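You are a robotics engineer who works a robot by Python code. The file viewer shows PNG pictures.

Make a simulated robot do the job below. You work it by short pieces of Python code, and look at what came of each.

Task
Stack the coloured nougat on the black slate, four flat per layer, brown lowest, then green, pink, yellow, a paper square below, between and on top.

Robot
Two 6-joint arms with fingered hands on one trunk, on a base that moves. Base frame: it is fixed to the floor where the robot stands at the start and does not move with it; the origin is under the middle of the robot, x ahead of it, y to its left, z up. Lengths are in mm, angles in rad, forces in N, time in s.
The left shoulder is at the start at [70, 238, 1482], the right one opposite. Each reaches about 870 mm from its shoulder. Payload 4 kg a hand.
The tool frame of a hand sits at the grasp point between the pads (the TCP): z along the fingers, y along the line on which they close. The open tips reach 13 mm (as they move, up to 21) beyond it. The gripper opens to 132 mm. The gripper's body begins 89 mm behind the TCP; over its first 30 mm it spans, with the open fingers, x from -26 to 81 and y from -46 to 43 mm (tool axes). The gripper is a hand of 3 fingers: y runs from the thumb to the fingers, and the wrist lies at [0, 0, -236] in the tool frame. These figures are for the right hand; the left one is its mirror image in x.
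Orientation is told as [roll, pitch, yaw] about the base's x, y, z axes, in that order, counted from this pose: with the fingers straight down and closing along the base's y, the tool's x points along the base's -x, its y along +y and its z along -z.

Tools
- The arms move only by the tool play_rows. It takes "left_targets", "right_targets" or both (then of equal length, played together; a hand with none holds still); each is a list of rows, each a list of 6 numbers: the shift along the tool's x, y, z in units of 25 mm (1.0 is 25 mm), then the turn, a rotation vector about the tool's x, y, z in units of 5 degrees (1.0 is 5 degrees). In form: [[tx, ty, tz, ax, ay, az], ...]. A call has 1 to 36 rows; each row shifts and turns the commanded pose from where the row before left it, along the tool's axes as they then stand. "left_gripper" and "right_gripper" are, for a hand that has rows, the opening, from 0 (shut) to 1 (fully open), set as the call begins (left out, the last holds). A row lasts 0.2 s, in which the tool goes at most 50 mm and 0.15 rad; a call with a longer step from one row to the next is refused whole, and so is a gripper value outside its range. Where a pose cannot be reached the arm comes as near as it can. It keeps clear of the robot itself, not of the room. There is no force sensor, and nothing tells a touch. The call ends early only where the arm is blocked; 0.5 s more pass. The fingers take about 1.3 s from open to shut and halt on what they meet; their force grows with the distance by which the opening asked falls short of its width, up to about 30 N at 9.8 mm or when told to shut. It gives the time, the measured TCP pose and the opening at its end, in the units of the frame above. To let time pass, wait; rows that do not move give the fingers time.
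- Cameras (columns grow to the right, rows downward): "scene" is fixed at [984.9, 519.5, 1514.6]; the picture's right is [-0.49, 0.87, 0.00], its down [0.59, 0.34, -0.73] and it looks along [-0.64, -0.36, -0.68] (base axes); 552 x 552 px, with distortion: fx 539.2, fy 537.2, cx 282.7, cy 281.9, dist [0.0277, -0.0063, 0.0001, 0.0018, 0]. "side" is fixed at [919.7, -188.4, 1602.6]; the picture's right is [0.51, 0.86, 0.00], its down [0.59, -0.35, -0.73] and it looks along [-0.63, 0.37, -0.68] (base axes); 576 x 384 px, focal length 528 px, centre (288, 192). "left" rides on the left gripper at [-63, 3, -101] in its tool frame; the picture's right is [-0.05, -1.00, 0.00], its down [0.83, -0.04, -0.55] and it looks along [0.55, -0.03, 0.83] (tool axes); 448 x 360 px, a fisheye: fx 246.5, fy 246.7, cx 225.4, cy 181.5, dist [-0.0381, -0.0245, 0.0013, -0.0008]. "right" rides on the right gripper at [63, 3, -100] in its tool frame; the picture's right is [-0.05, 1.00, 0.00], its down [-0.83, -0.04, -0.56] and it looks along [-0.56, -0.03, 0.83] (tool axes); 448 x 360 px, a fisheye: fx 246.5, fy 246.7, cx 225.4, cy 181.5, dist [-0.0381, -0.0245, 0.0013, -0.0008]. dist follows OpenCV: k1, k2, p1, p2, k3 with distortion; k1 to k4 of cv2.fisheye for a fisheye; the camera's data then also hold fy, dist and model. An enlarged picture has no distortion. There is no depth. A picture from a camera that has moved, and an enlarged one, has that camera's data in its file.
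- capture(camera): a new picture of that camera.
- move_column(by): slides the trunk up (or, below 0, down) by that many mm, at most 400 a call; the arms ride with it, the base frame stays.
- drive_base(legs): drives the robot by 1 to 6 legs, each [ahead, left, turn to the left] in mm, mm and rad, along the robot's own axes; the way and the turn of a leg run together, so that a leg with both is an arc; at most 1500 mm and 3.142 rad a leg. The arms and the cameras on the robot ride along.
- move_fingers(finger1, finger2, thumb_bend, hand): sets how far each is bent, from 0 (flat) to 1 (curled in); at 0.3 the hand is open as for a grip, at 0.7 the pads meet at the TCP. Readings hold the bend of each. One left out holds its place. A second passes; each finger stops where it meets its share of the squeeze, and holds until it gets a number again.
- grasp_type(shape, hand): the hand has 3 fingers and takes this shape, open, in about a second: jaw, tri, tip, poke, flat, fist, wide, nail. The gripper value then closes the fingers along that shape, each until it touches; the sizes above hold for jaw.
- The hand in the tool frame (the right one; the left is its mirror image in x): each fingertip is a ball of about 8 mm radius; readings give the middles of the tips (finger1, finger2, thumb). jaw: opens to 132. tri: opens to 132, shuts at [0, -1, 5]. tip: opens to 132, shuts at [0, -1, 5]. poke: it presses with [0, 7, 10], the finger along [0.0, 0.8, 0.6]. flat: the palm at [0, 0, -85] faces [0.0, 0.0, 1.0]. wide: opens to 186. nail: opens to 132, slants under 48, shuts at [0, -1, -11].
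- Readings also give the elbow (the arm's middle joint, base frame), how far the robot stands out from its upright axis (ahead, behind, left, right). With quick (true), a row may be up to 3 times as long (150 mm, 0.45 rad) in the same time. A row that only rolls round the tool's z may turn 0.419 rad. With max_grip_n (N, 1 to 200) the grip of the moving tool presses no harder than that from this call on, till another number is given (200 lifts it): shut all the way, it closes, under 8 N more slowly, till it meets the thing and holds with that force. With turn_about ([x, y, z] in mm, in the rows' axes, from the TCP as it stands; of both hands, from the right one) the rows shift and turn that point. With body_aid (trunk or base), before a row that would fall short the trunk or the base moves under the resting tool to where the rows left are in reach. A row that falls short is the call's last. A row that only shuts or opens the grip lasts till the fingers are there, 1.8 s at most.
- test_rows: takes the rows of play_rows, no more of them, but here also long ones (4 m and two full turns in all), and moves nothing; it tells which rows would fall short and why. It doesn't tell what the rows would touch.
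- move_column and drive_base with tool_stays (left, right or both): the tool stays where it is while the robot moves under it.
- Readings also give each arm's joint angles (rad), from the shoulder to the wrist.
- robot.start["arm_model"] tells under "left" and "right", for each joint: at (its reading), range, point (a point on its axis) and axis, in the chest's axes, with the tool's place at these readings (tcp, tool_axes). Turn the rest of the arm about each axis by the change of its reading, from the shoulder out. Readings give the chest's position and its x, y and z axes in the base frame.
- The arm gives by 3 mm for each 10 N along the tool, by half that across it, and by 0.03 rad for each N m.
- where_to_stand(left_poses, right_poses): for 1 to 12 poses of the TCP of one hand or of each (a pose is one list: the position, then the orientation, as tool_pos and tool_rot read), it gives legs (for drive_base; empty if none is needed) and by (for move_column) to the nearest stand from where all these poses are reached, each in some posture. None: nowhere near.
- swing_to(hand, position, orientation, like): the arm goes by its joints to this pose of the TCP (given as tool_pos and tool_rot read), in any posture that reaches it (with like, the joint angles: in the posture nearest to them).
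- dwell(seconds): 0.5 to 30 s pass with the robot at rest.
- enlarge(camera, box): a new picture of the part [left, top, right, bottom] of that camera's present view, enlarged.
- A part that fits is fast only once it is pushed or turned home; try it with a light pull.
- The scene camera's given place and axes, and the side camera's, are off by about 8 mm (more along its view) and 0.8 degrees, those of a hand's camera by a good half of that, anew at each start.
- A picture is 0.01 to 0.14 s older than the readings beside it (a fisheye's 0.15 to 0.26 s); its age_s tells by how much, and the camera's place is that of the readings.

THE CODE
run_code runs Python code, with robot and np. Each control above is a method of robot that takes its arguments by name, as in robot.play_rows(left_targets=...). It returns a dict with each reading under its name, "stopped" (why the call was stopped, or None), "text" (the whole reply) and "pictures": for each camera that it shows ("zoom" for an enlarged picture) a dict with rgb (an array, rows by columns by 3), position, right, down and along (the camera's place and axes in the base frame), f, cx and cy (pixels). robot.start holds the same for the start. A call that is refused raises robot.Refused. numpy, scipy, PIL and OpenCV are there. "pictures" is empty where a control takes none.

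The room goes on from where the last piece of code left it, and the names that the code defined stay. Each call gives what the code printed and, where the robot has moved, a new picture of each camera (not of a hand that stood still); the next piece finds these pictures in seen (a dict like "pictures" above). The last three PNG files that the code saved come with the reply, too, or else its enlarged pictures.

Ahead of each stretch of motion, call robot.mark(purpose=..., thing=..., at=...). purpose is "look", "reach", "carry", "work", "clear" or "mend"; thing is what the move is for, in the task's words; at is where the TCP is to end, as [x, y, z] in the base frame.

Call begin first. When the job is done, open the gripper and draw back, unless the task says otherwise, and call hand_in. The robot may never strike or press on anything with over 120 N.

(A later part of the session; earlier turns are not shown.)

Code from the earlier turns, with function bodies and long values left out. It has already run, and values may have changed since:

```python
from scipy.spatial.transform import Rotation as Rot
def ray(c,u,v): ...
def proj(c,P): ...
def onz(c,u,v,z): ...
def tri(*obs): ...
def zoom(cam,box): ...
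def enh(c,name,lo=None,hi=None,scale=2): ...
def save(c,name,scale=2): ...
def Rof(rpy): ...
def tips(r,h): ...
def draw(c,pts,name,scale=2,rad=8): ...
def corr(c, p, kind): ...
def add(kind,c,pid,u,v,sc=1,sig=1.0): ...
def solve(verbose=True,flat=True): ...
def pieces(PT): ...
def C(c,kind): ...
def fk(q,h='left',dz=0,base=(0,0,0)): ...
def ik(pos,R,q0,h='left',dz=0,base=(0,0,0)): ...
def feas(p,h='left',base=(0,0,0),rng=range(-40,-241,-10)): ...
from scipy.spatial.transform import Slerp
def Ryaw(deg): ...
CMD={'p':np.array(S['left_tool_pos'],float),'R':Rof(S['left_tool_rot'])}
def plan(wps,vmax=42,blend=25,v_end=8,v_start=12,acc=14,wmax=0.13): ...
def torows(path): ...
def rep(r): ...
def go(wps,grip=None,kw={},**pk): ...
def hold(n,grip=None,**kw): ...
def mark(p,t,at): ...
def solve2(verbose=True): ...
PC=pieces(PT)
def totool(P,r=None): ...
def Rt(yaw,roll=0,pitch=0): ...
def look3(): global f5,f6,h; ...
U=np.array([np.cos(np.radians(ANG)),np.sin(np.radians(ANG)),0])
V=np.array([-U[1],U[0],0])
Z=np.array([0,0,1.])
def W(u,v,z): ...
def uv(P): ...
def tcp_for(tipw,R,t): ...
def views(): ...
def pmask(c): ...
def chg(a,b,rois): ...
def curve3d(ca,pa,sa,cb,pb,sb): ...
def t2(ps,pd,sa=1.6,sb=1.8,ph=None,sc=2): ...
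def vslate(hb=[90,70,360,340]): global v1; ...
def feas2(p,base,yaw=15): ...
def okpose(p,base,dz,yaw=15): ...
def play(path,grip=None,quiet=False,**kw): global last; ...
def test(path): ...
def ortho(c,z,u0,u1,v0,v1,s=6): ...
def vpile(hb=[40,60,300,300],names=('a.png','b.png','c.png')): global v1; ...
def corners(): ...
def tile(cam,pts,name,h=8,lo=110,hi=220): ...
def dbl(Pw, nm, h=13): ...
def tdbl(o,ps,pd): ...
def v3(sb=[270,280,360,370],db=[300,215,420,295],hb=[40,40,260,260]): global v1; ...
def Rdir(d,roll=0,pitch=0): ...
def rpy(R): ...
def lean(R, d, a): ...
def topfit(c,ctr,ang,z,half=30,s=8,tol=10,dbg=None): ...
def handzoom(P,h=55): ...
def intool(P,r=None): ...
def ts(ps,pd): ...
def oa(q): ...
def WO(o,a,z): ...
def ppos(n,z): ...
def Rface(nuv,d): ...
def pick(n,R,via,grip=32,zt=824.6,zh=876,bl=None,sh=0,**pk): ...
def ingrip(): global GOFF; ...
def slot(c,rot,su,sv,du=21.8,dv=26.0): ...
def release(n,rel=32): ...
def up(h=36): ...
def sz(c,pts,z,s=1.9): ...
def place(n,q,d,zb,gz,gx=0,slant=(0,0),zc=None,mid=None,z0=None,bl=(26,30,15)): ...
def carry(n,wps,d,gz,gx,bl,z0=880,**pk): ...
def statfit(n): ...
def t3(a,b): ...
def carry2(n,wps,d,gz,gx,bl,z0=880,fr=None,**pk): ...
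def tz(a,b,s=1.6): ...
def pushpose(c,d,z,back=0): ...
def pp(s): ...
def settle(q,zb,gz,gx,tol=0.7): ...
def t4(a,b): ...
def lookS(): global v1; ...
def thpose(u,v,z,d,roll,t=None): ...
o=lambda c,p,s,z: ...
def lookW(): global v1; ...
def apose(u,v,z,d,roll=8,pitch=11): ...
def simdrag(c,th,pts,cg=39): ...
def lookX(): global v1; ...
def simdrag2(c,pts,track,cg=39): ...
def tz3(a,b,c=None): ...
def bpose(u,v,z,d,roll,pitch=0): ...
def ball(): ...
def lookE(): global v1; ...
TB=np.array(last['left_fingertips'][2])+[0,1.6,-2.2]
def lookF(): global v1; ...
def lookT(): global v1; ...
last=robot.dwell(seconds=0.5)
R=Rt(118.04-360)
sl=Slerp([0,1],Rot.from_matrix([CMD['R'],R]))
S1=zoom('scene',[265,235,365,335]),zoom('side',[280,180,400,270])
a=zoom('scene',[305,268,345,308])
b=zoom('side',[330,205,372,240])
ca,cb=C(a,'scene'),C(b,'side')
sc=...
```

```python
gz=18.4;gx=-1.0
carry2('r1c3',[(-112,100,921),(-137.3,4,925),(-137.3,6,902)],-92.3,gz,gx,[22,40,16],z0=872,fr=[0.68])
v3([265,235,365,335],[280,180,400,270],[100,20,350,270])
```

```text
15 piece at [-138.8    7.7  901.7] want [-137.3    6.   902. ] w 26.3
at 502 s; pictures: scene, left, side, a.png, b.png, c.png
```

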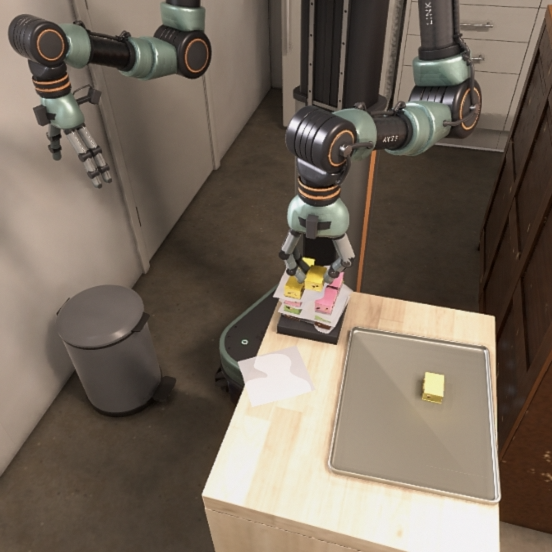

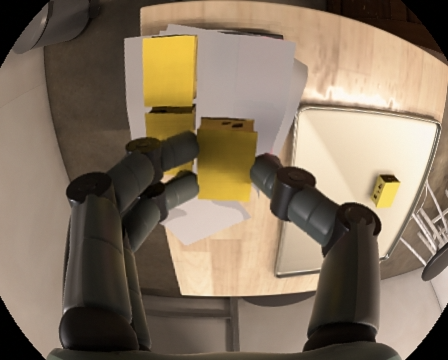

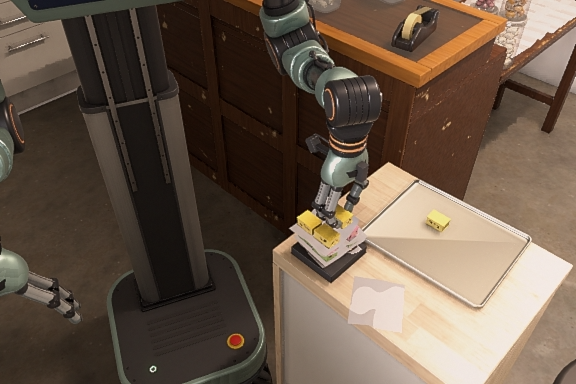

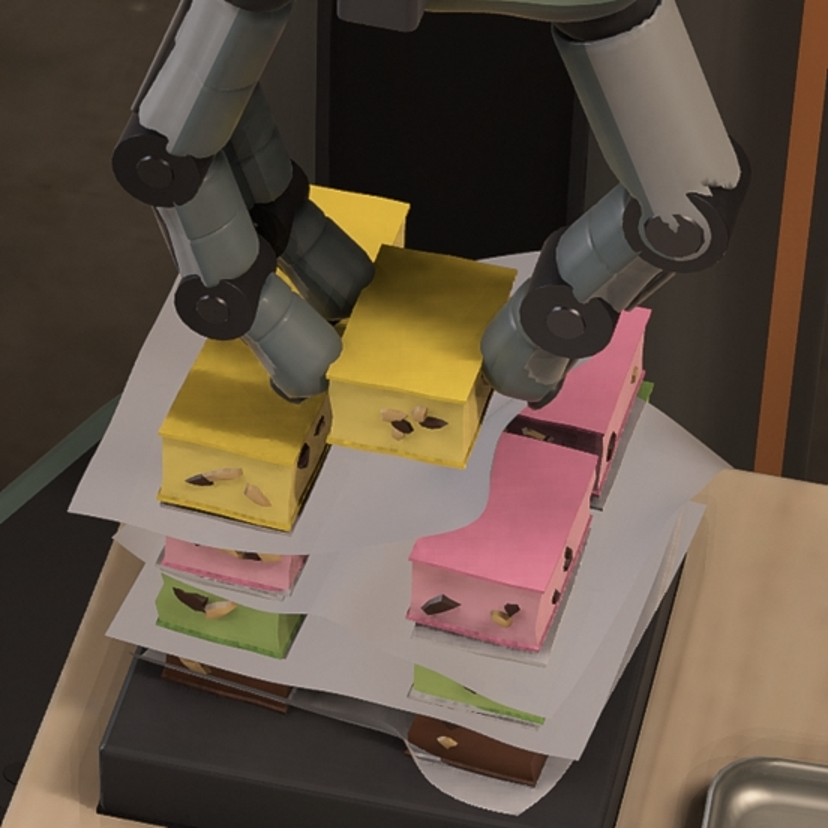

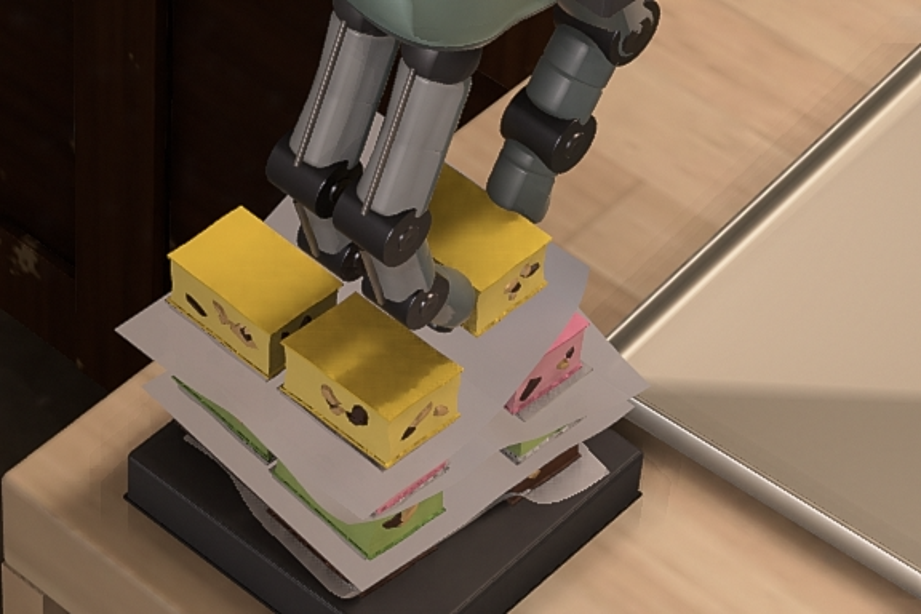

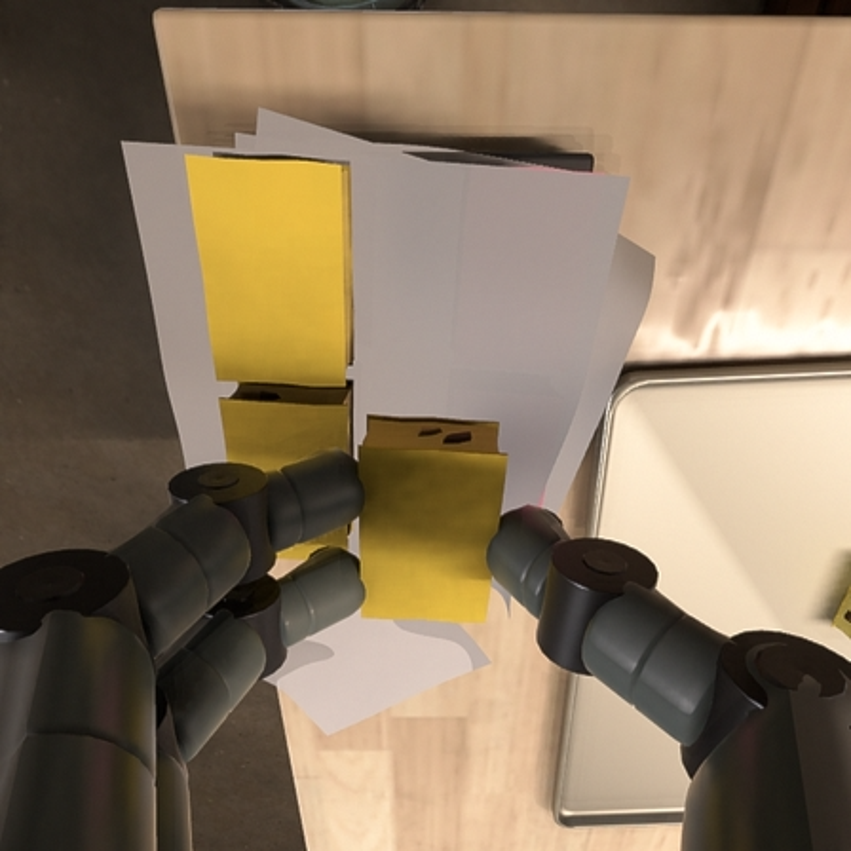

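```python
t3((328,374),(477,291));t3((467,402),(551,239));t3((330,443),(478,336));t3((464,466),(546,286))
print(uv(last['left_tool_pos']),uv(CMD['p']))
```

```text
[-122.2   -7.5  918.2] [np.float64(0.0), np.float64(0.0)]
[-120.3   20.2  918.8] [np.float64(0.1), np.float64(0.1)]
[-121.    -6.6  901.2] [np.float64(0.1), np.float64(0.1)]
[-120.1   20.   901.6] [np.float64(0.4), np.float64(0.4)]
[-137.8    7.6  920.1] [-136.3    6.   920.4]
at 502 s; pictures: none, as the robot has not moved
```

```python
gx=-3.0;R=CMD['R']
wp=[(W(u,v,z+gz)-R[:,0]*gx,R) for u,v,z in [(-137.0,12.5,895.5),(-137.0,19.5,889),(-137.2,23.3,884.8),(-137.3,24.3,881.5)]]
path=plan(wp,blend=[4,4,2],vmax=9,v_start=5,v_end=3);print(len(path),test(path))
mark('carry','yellow nougat',wp[-1][0]);play(path,quiet=True)
print(uv(np.array(last['left_tool_pos'])+R[:,0]*gx-Z*gz),last['left_gripper_width'])
v3([265,235,365,335],[280,180,400,270],[100,20,350,270])
```

```text
4 every row is in reach
left fingertips at the last pose, as now bent (base frame): [[392.0, 228.0, 895.0], [416.0, 233.0, 895.0], [395.0, 271.0, 897.0]]
[-138.7   24.6  882.9] 26.3
at 504 s; pictures: scene, left, side, a.png, b.png, c.png
```

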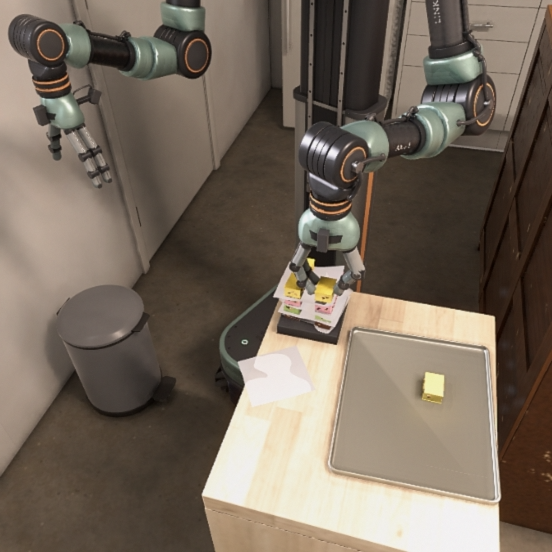

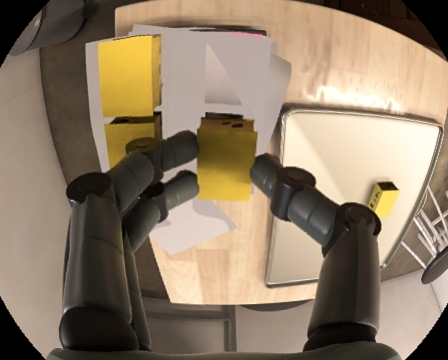

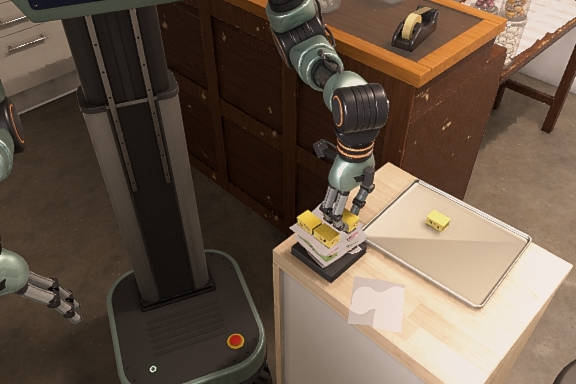

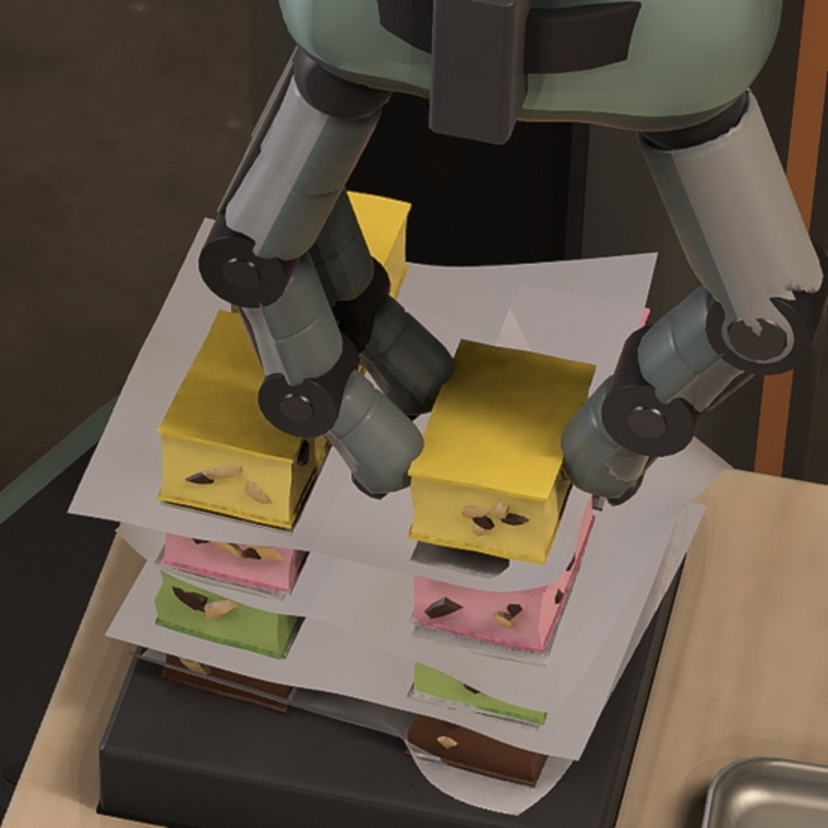

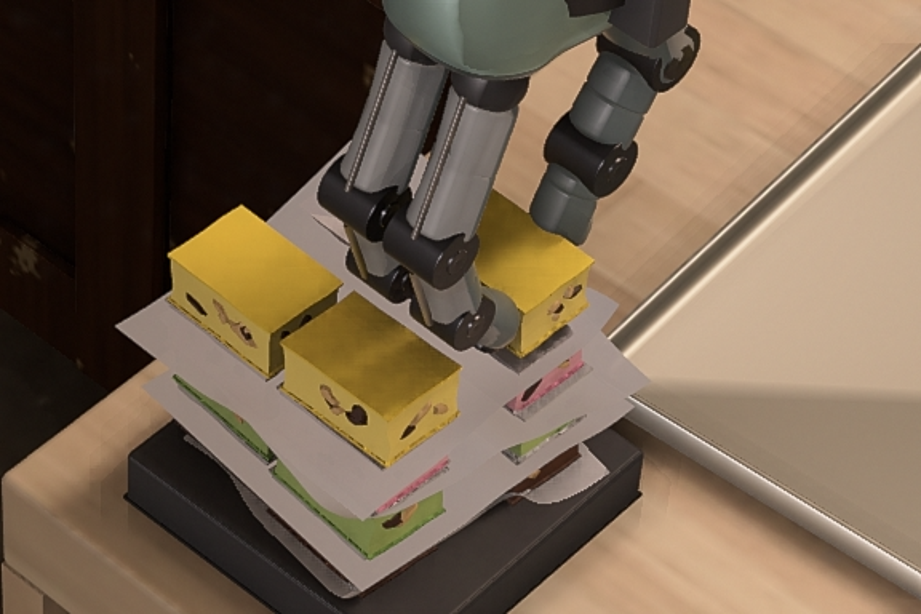

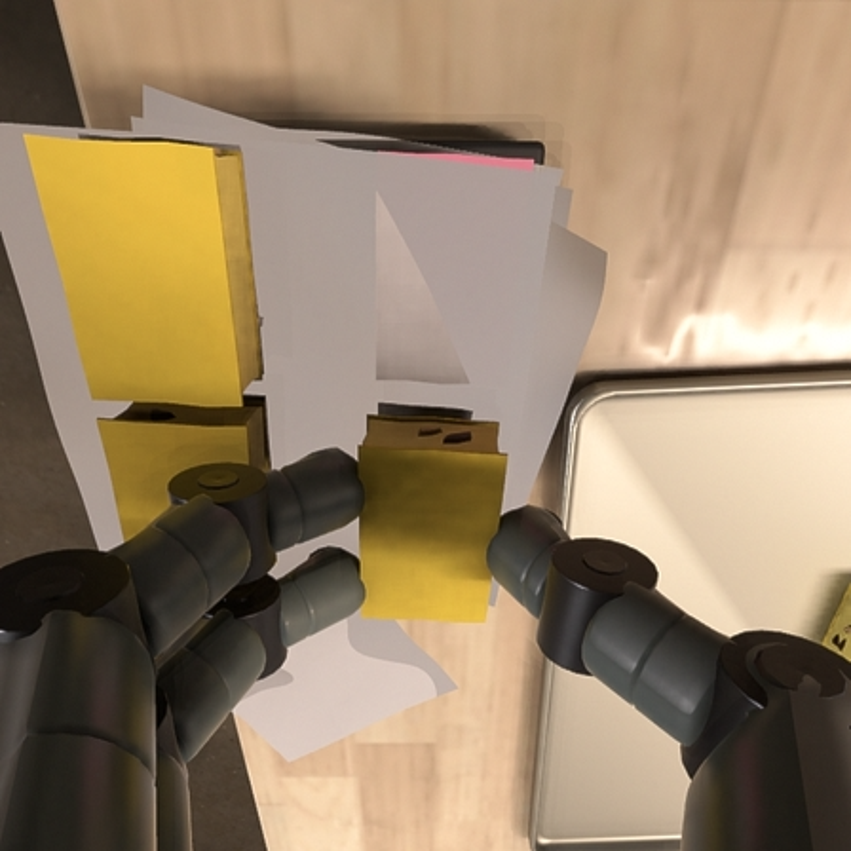

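```python
t3((411,472),(521,312));t3((546,499),(594,261));t3((412,538),(521,358));t3((545,563),(589,307))
print('sheet fl');t3((577,575),(621,304))
```

```text
[-119.8   10.   898.6] [np.float64(0.2), np.float64(0.2)]
[-117.2   37.1  900.1] [np.float64(0.0), np.float64(0.0)]
[-118.7   10.7  881.3] [np.float64(0.2), np.float64(0.2)]
[-117.3   37.5  882.3] [np.float64(0.3), np.float64(0.3)]
sheet fl
[-112.2   44.1  884.1] [np.float64(1.6), np.float64(1.6)]
at 504 s; pictures: none, as the robot has not moved
```

```python
play([(CMD['p']+V*0.5-Z*3.9,CMD['R'])],quiet=True)
print(uv(np.array(last['left_tool_pos'])+R[:,0]*gx-Z*gz),last['left_gripper_width'])
v3([265,235,365,335],[280,180,400,270],[100,20,350,270])
```

```text
[-136.4   25.   879. ] 26.3
at 504 s; pictures: scene, left, side, a.png, b.png, c.png
```

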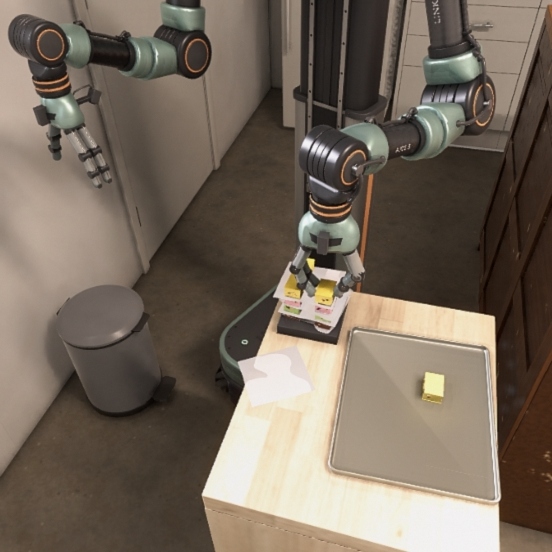

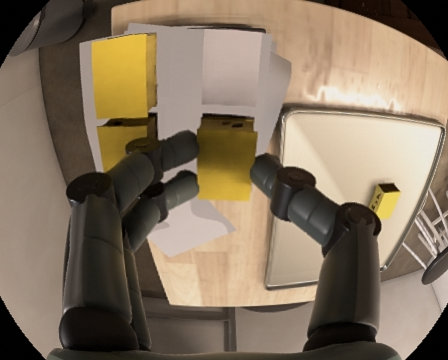

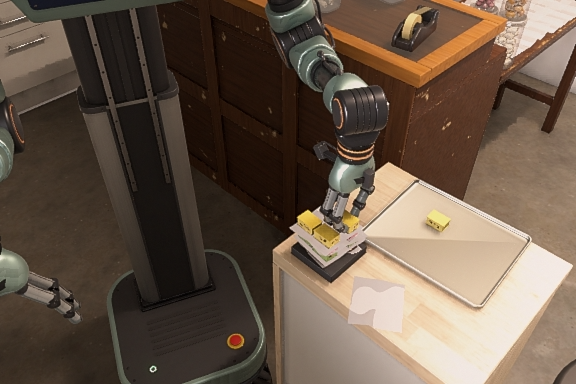

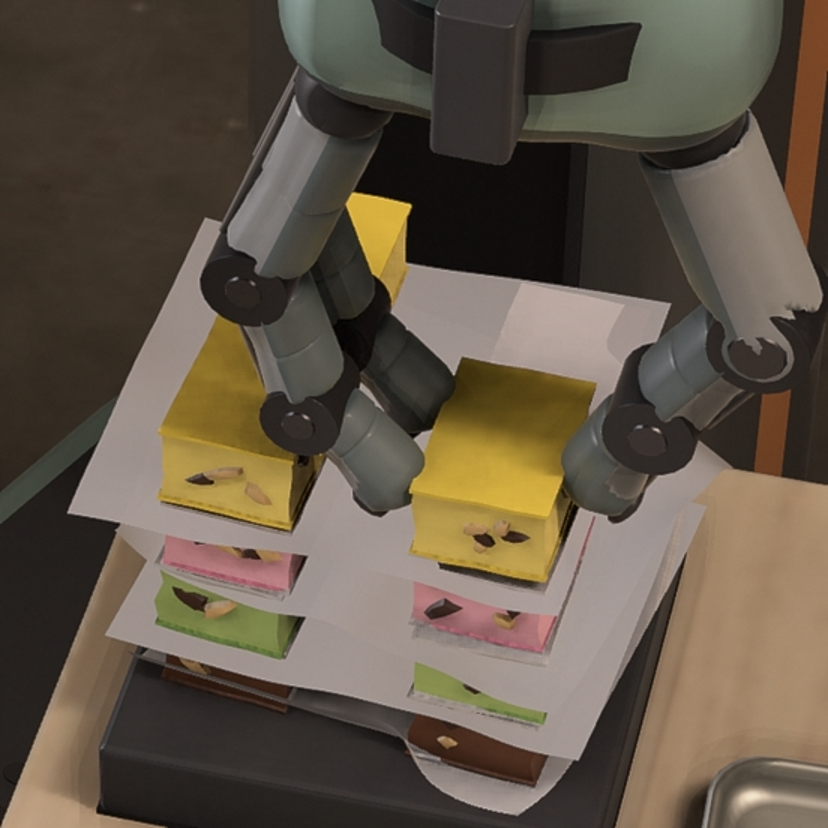

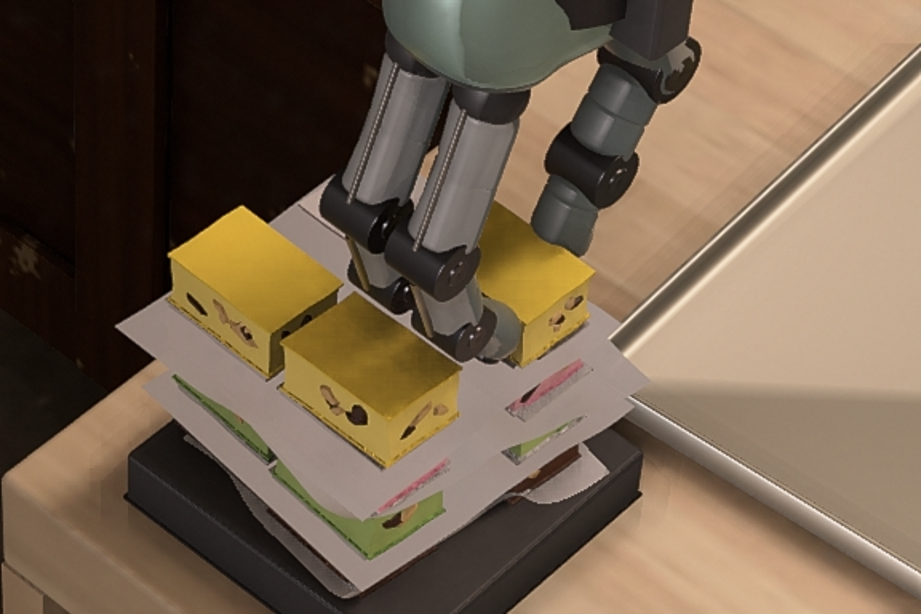

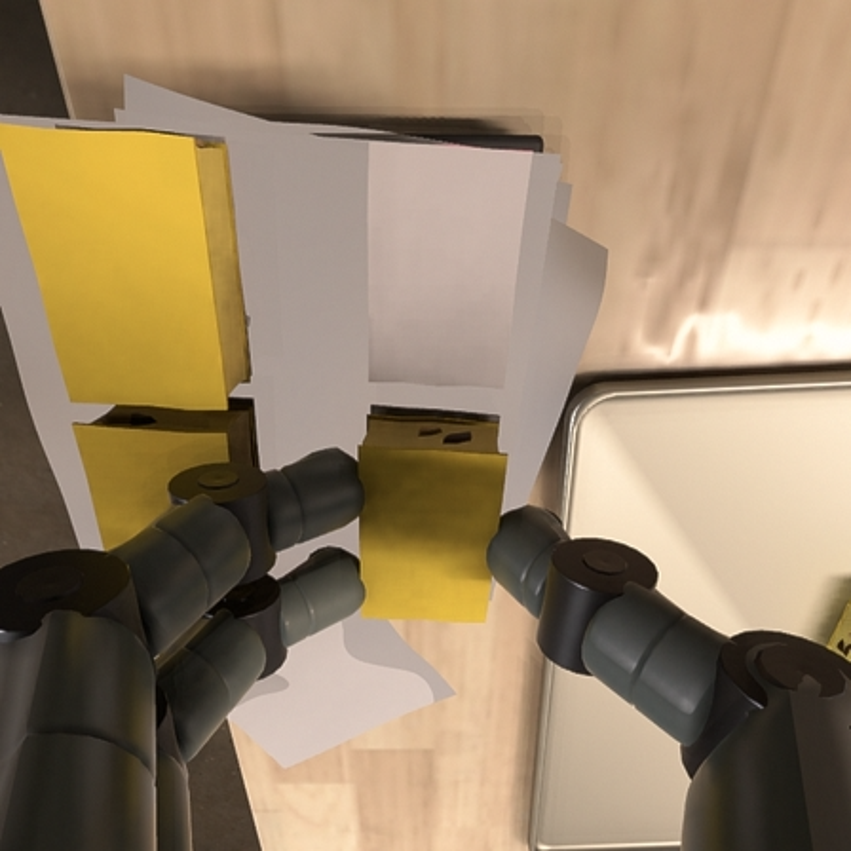

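```python
release('r1c3',31)
print(statfit('r1c2'))
R=Rt(PC['r1c2']['ang']-180)
pick('r1c2',R,[up(32),(W(-105,85,925),Rdir(-91))],bl=[16,40])
robot.dwell(seconds=0.5)
g=ingrip()
print(uv(last['left_tool_pos']))
S1=zoom('scene',[265,235,365,335]),zoom('side',[280,180,400,270])
save(S1[0],'a.png',1.5);save(S1[1],'b.png',1.6)
```

```text
[(array([-45.3, 214.2, 823. ]), np.float64(15.765993417721754), (np.float64(40.125), np.float64(27.875))), (array([-45.4, 214.5, 823. ]), np.float64(15.915201087384533), (np.float64(40.25), np.float64(27.875)))]
w 25.6 [-43.5 213.1 824.6] aim [-44.3 213.8 824.6]
in tool [0.2 0.5 1.6] dang 0.9 (np.float64(39.75), np.float64(26.875))
[-43.5 213.1 824.6]
at 511 s; pictures: scene, left, side, d.png, a.png, b.png
```

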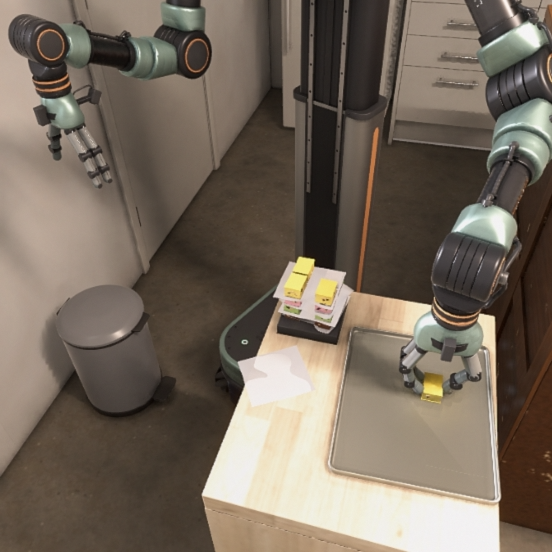

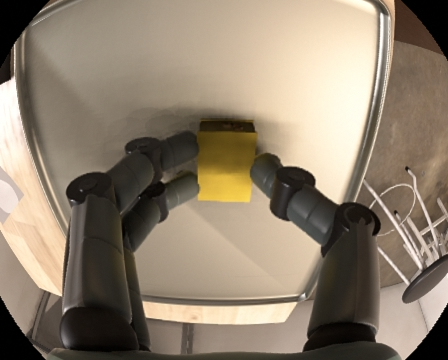

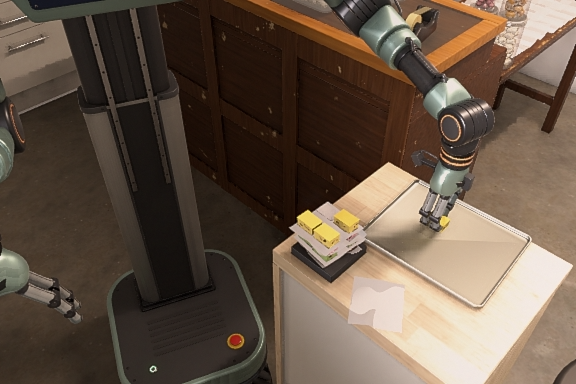

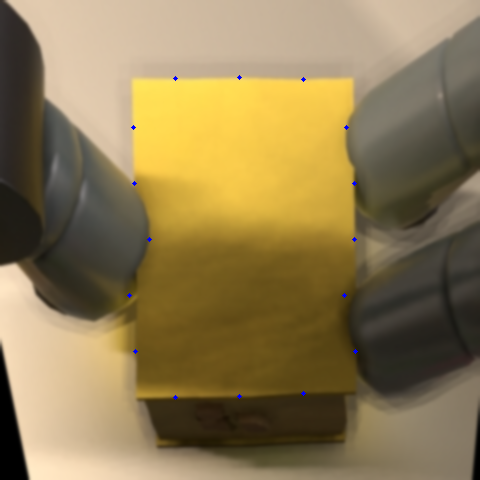

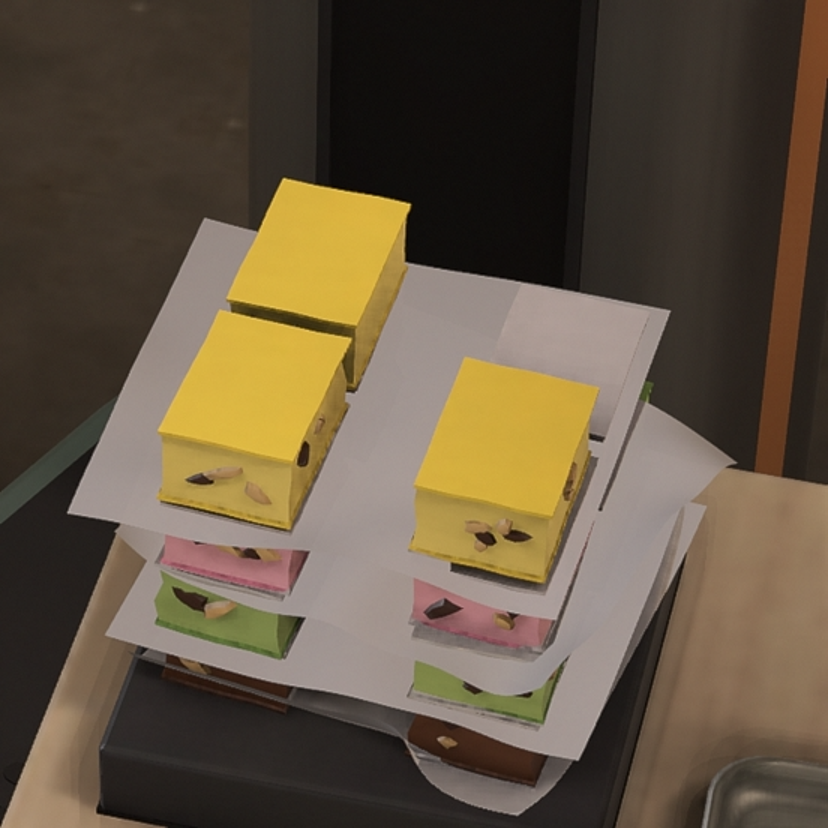

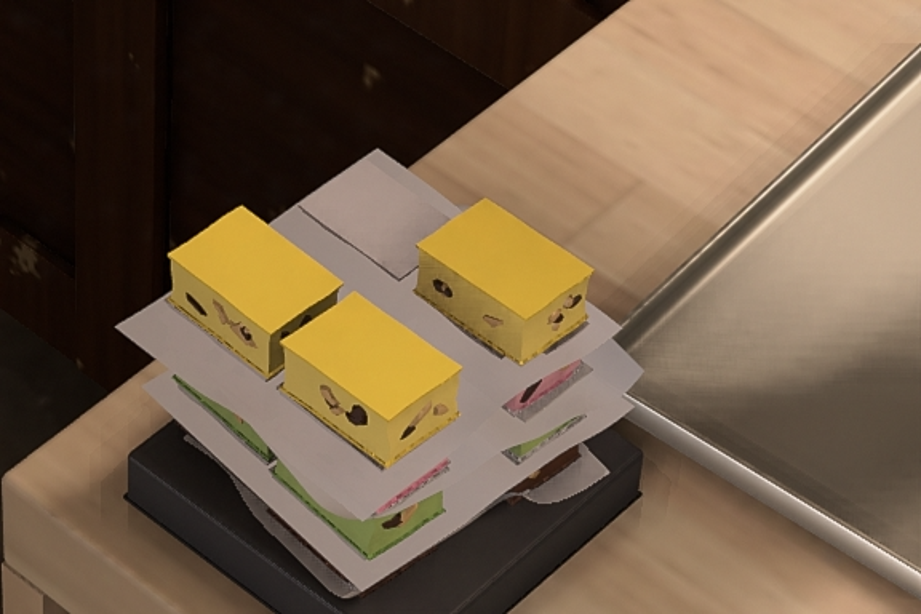

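```python
v1=(S1[0],S1[1],None)
print('yFL');t3((415,487),(524,320));t3((549,515),(594,270));t3((599,388),(486,198));t3((464,358),(417,246))
print('S nl');t3((670,311),(377,148));print('pNL nr');t3((521,283),(301,206))
print(o(C(S1[0],'scene'),(647,309),1.5,876.5),o(C(S1[0],'scene'),(603,438),1.5,876.5),o(C(S1[1],'side'),(401,279),1.6,876.5))
```

```text
yFL
[-119.3   11.   895.2] [np.float64(0.1), np.float64(0.1)]
[-117.3   37.8  895.9] [np.float64(0.1), np.float64(0.1)]
[-156.9   39.8  894.1] [np.float64(0.0), np.float64(0.0)]
[-158.    12.   894.8] [np.float64(0.1), np.float64(0.1)]
S nl
[-202.1   46.9  877.1] [np.float64(0.2), np.float64(0.2)]
pNL nr
[-202.4   14.9  877. ] [np.float64(0.4), np.float64(0.4)]
[-202.0, 42.0, 876.5] [-161.3, 40.7, 876.5] [-163.6, 13.5, 876.5]
at 511 s; pictures: none, as the robot has not moved
```

```python
gz=18.9;gx=-2.0
carry2('r1c2',[(-140,90,908),(-182.5,27,908),(-182.3,26.8,882)],-92.3,gz,gx,[25,35,12],z0=880,fr=[0.7])
v3([265,235,365,335],[280,180,400,270],[100,20,350,270])
```

```text
12 piece at [-183.    27.6  883.5] want [-182.3   26.8  882. ] w 25.4
at 514 s; pictures: scene, left, side, a.png, b.png, c.png
```

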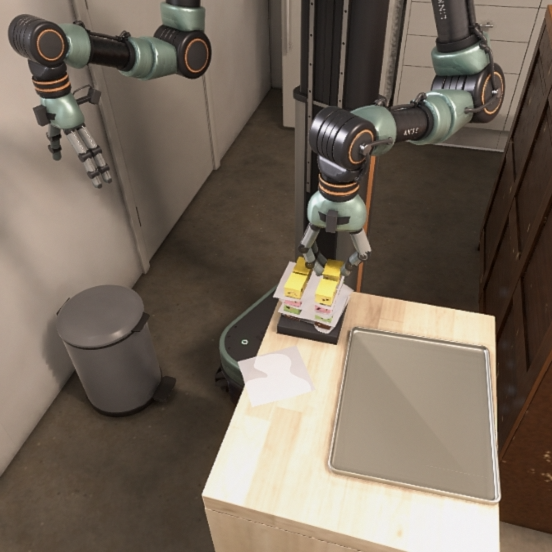

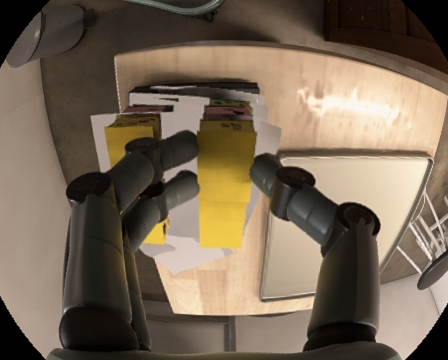

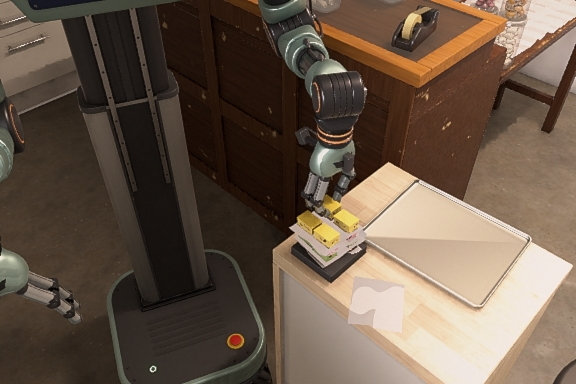

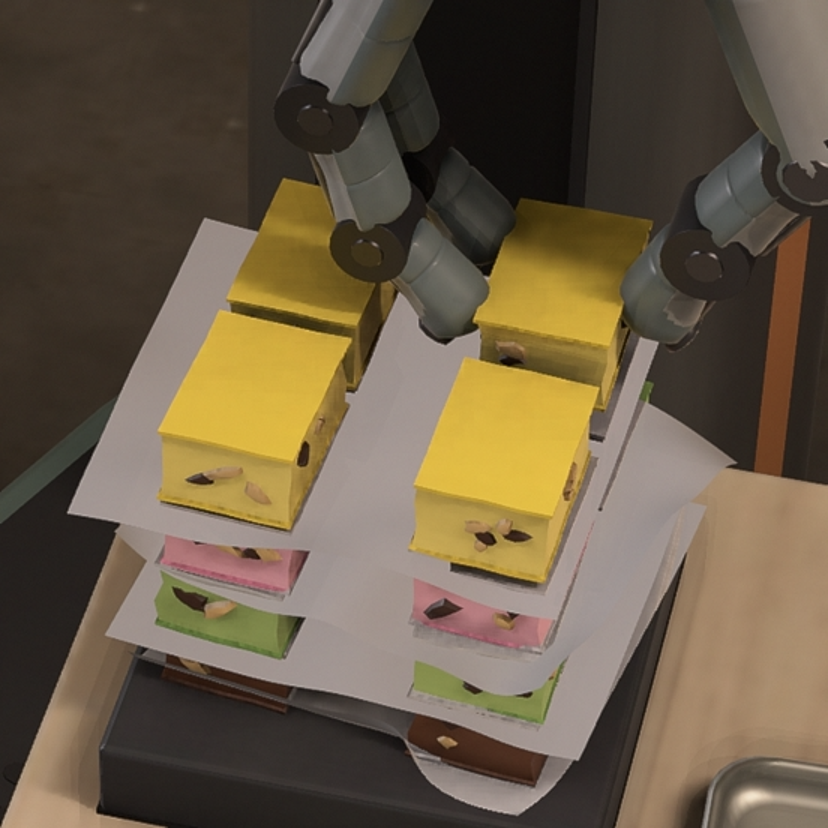

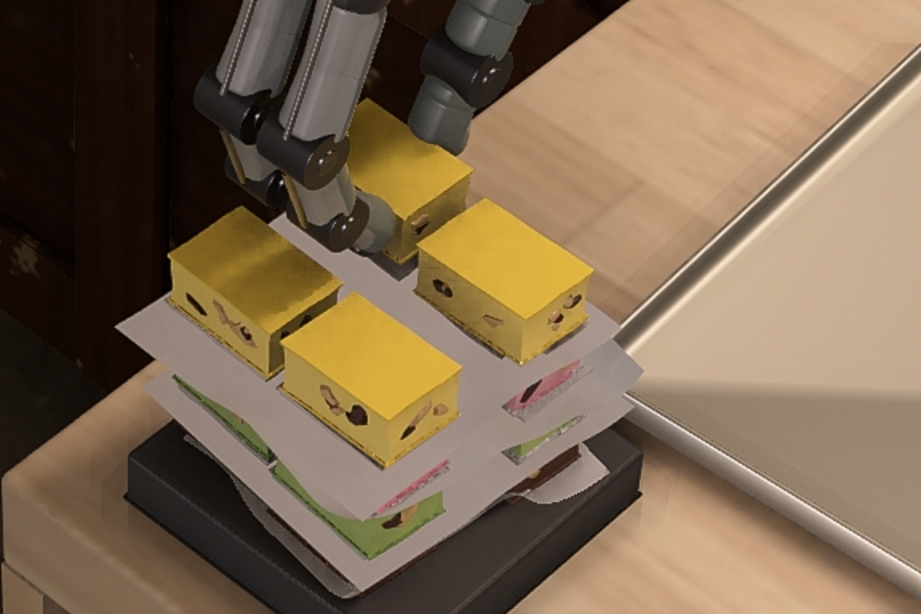

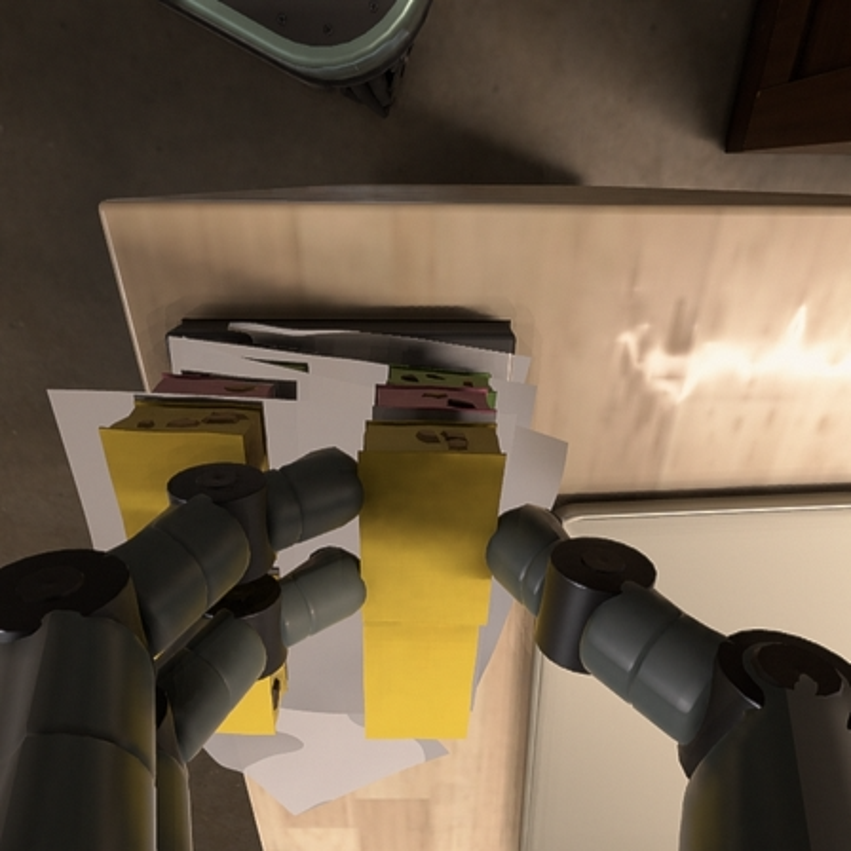

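```python
t3((476,320),(404,219));t3((608,348),(473,169));t3((652,221),(366,99))
print(o(C(v1[0],'scene'),(604,409),1.5,883))
```

```text
[-163.9   13.   900.2] [np.float64(0.0), np.float64(0.0)]
[-162.6   40.4  900.5] [np.float64(0.4), np.float64(0.4)]
[-203.    41.5  899.8] [np.float64(0.0), np.float64(0.0)]
[-162.9, 40.3, 883.0]
at 514 s; pictures: none, as the robot has not moved
```

```python
R=CMD['R']
play([(CMD['p']+U*1.2-V*0.3-Z*4.8,R)],quiet=True)
print(uv(np.array(last['left_tool_pos'])+R[:,0]*gx-Z*gz),last['left_gripper_width'])
v3([265,235,365,335],[280,180,400,270],[100,20,350,270])
```

```text
[-182.2   27.3  877.1] 25.4
at 515 s; pictures: scene, left, side, a.png, b.png, c.png
```

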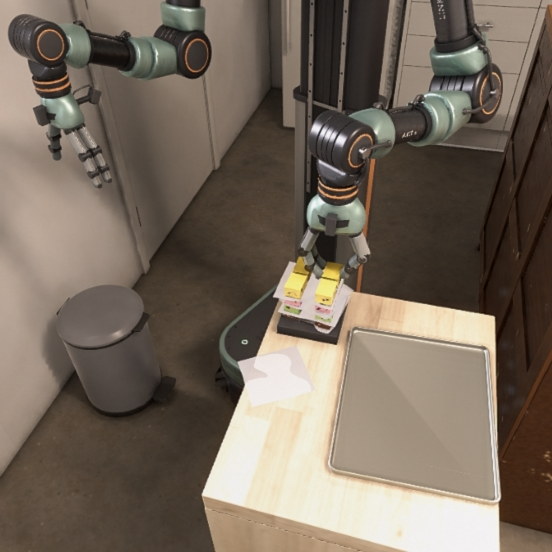

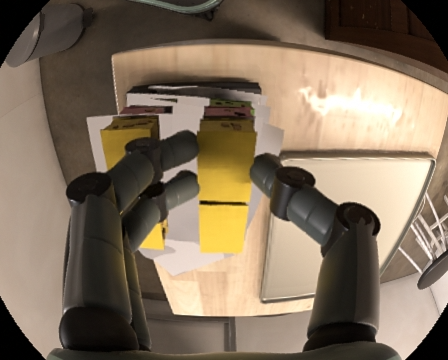

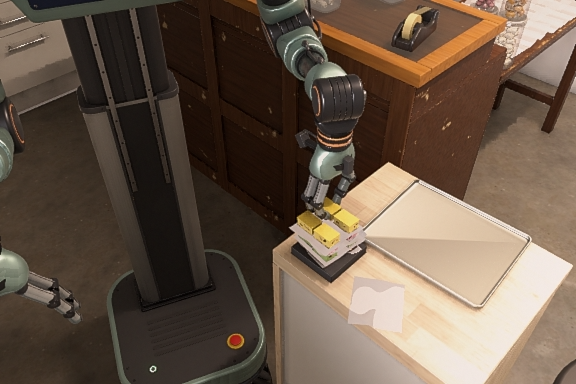

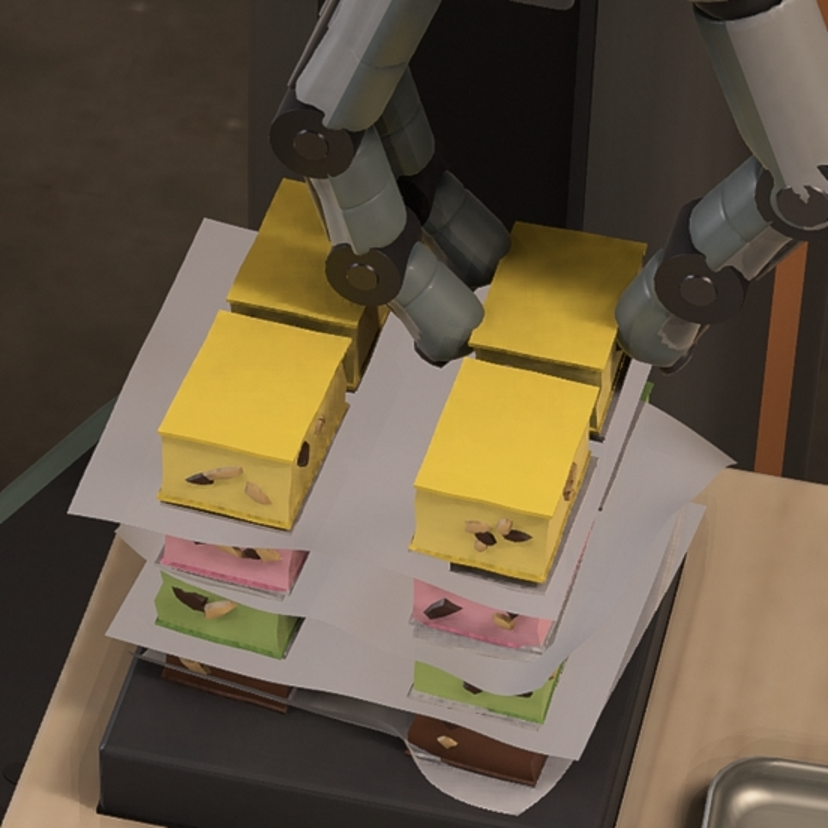

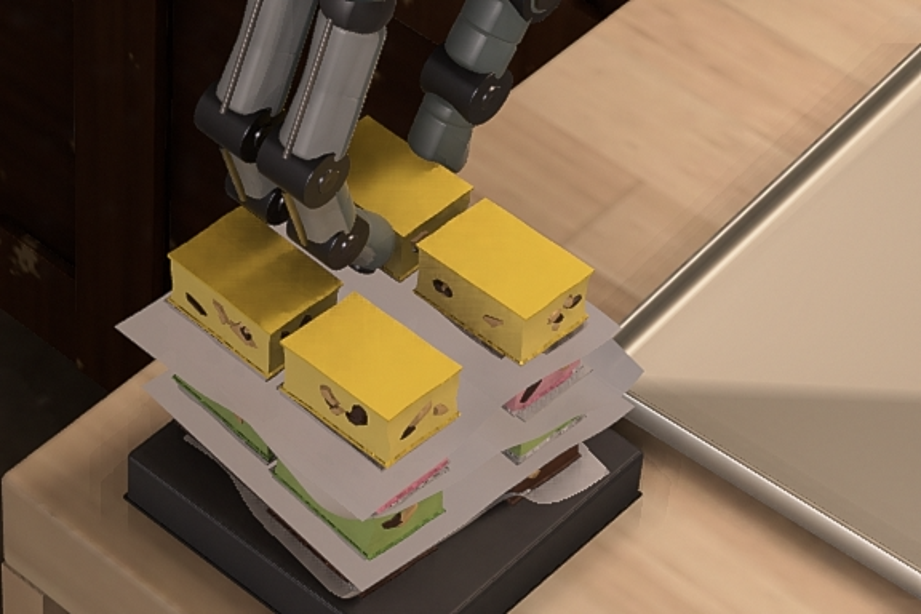

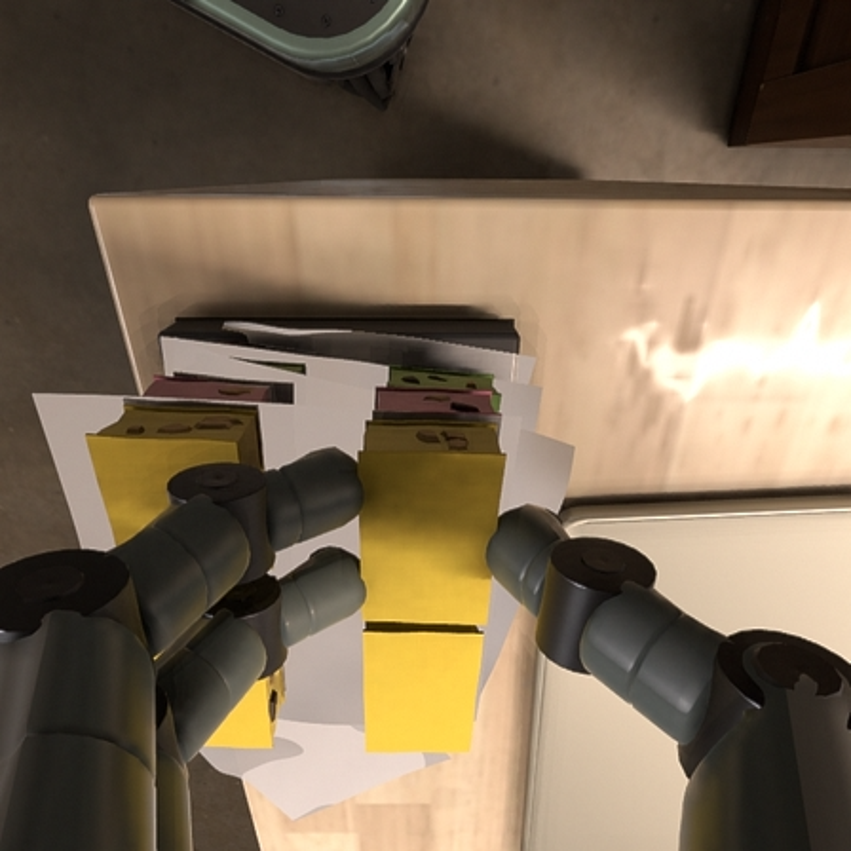

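```python
release('r1c2',31)
print(TB)
v1=zoom('scene',[228,335,323,420]),zoom('side',[335,262,425,342]),None
save(v1[0],'a.png',1.5);save(v1[1],'b.png',1.6)
print({k:last[k] for k in last if k.startswith('left')})
```

```text
[ -0.2 -31.5   1.6]
{'left_tool_pos': [355.4, 240.5, 896.2], 'left_tool_rot': [0.002, 0.001, -2.927], 'left_gripper_width': 29.5, 'left_shape': 'jaw', 'left_bend': [0.61, 0.61, 0.61], 'left_fingertips': [[-11.9, 22.6, 4.5], [11.9, 22.5, 5.1], [0.7, -24.2, 4.4]], 'left_joint angles': [-0.304, 0.305, 0.0, 2.089, 0.297, -1.759, -1.045], 'left_elbow': [51.1, 327.0, 1102.8], "left joints allow a turn about the tool's z of": [1.92, -4.014]}
at 516 s; pictures: scene, left, side, a.png, b.png
```

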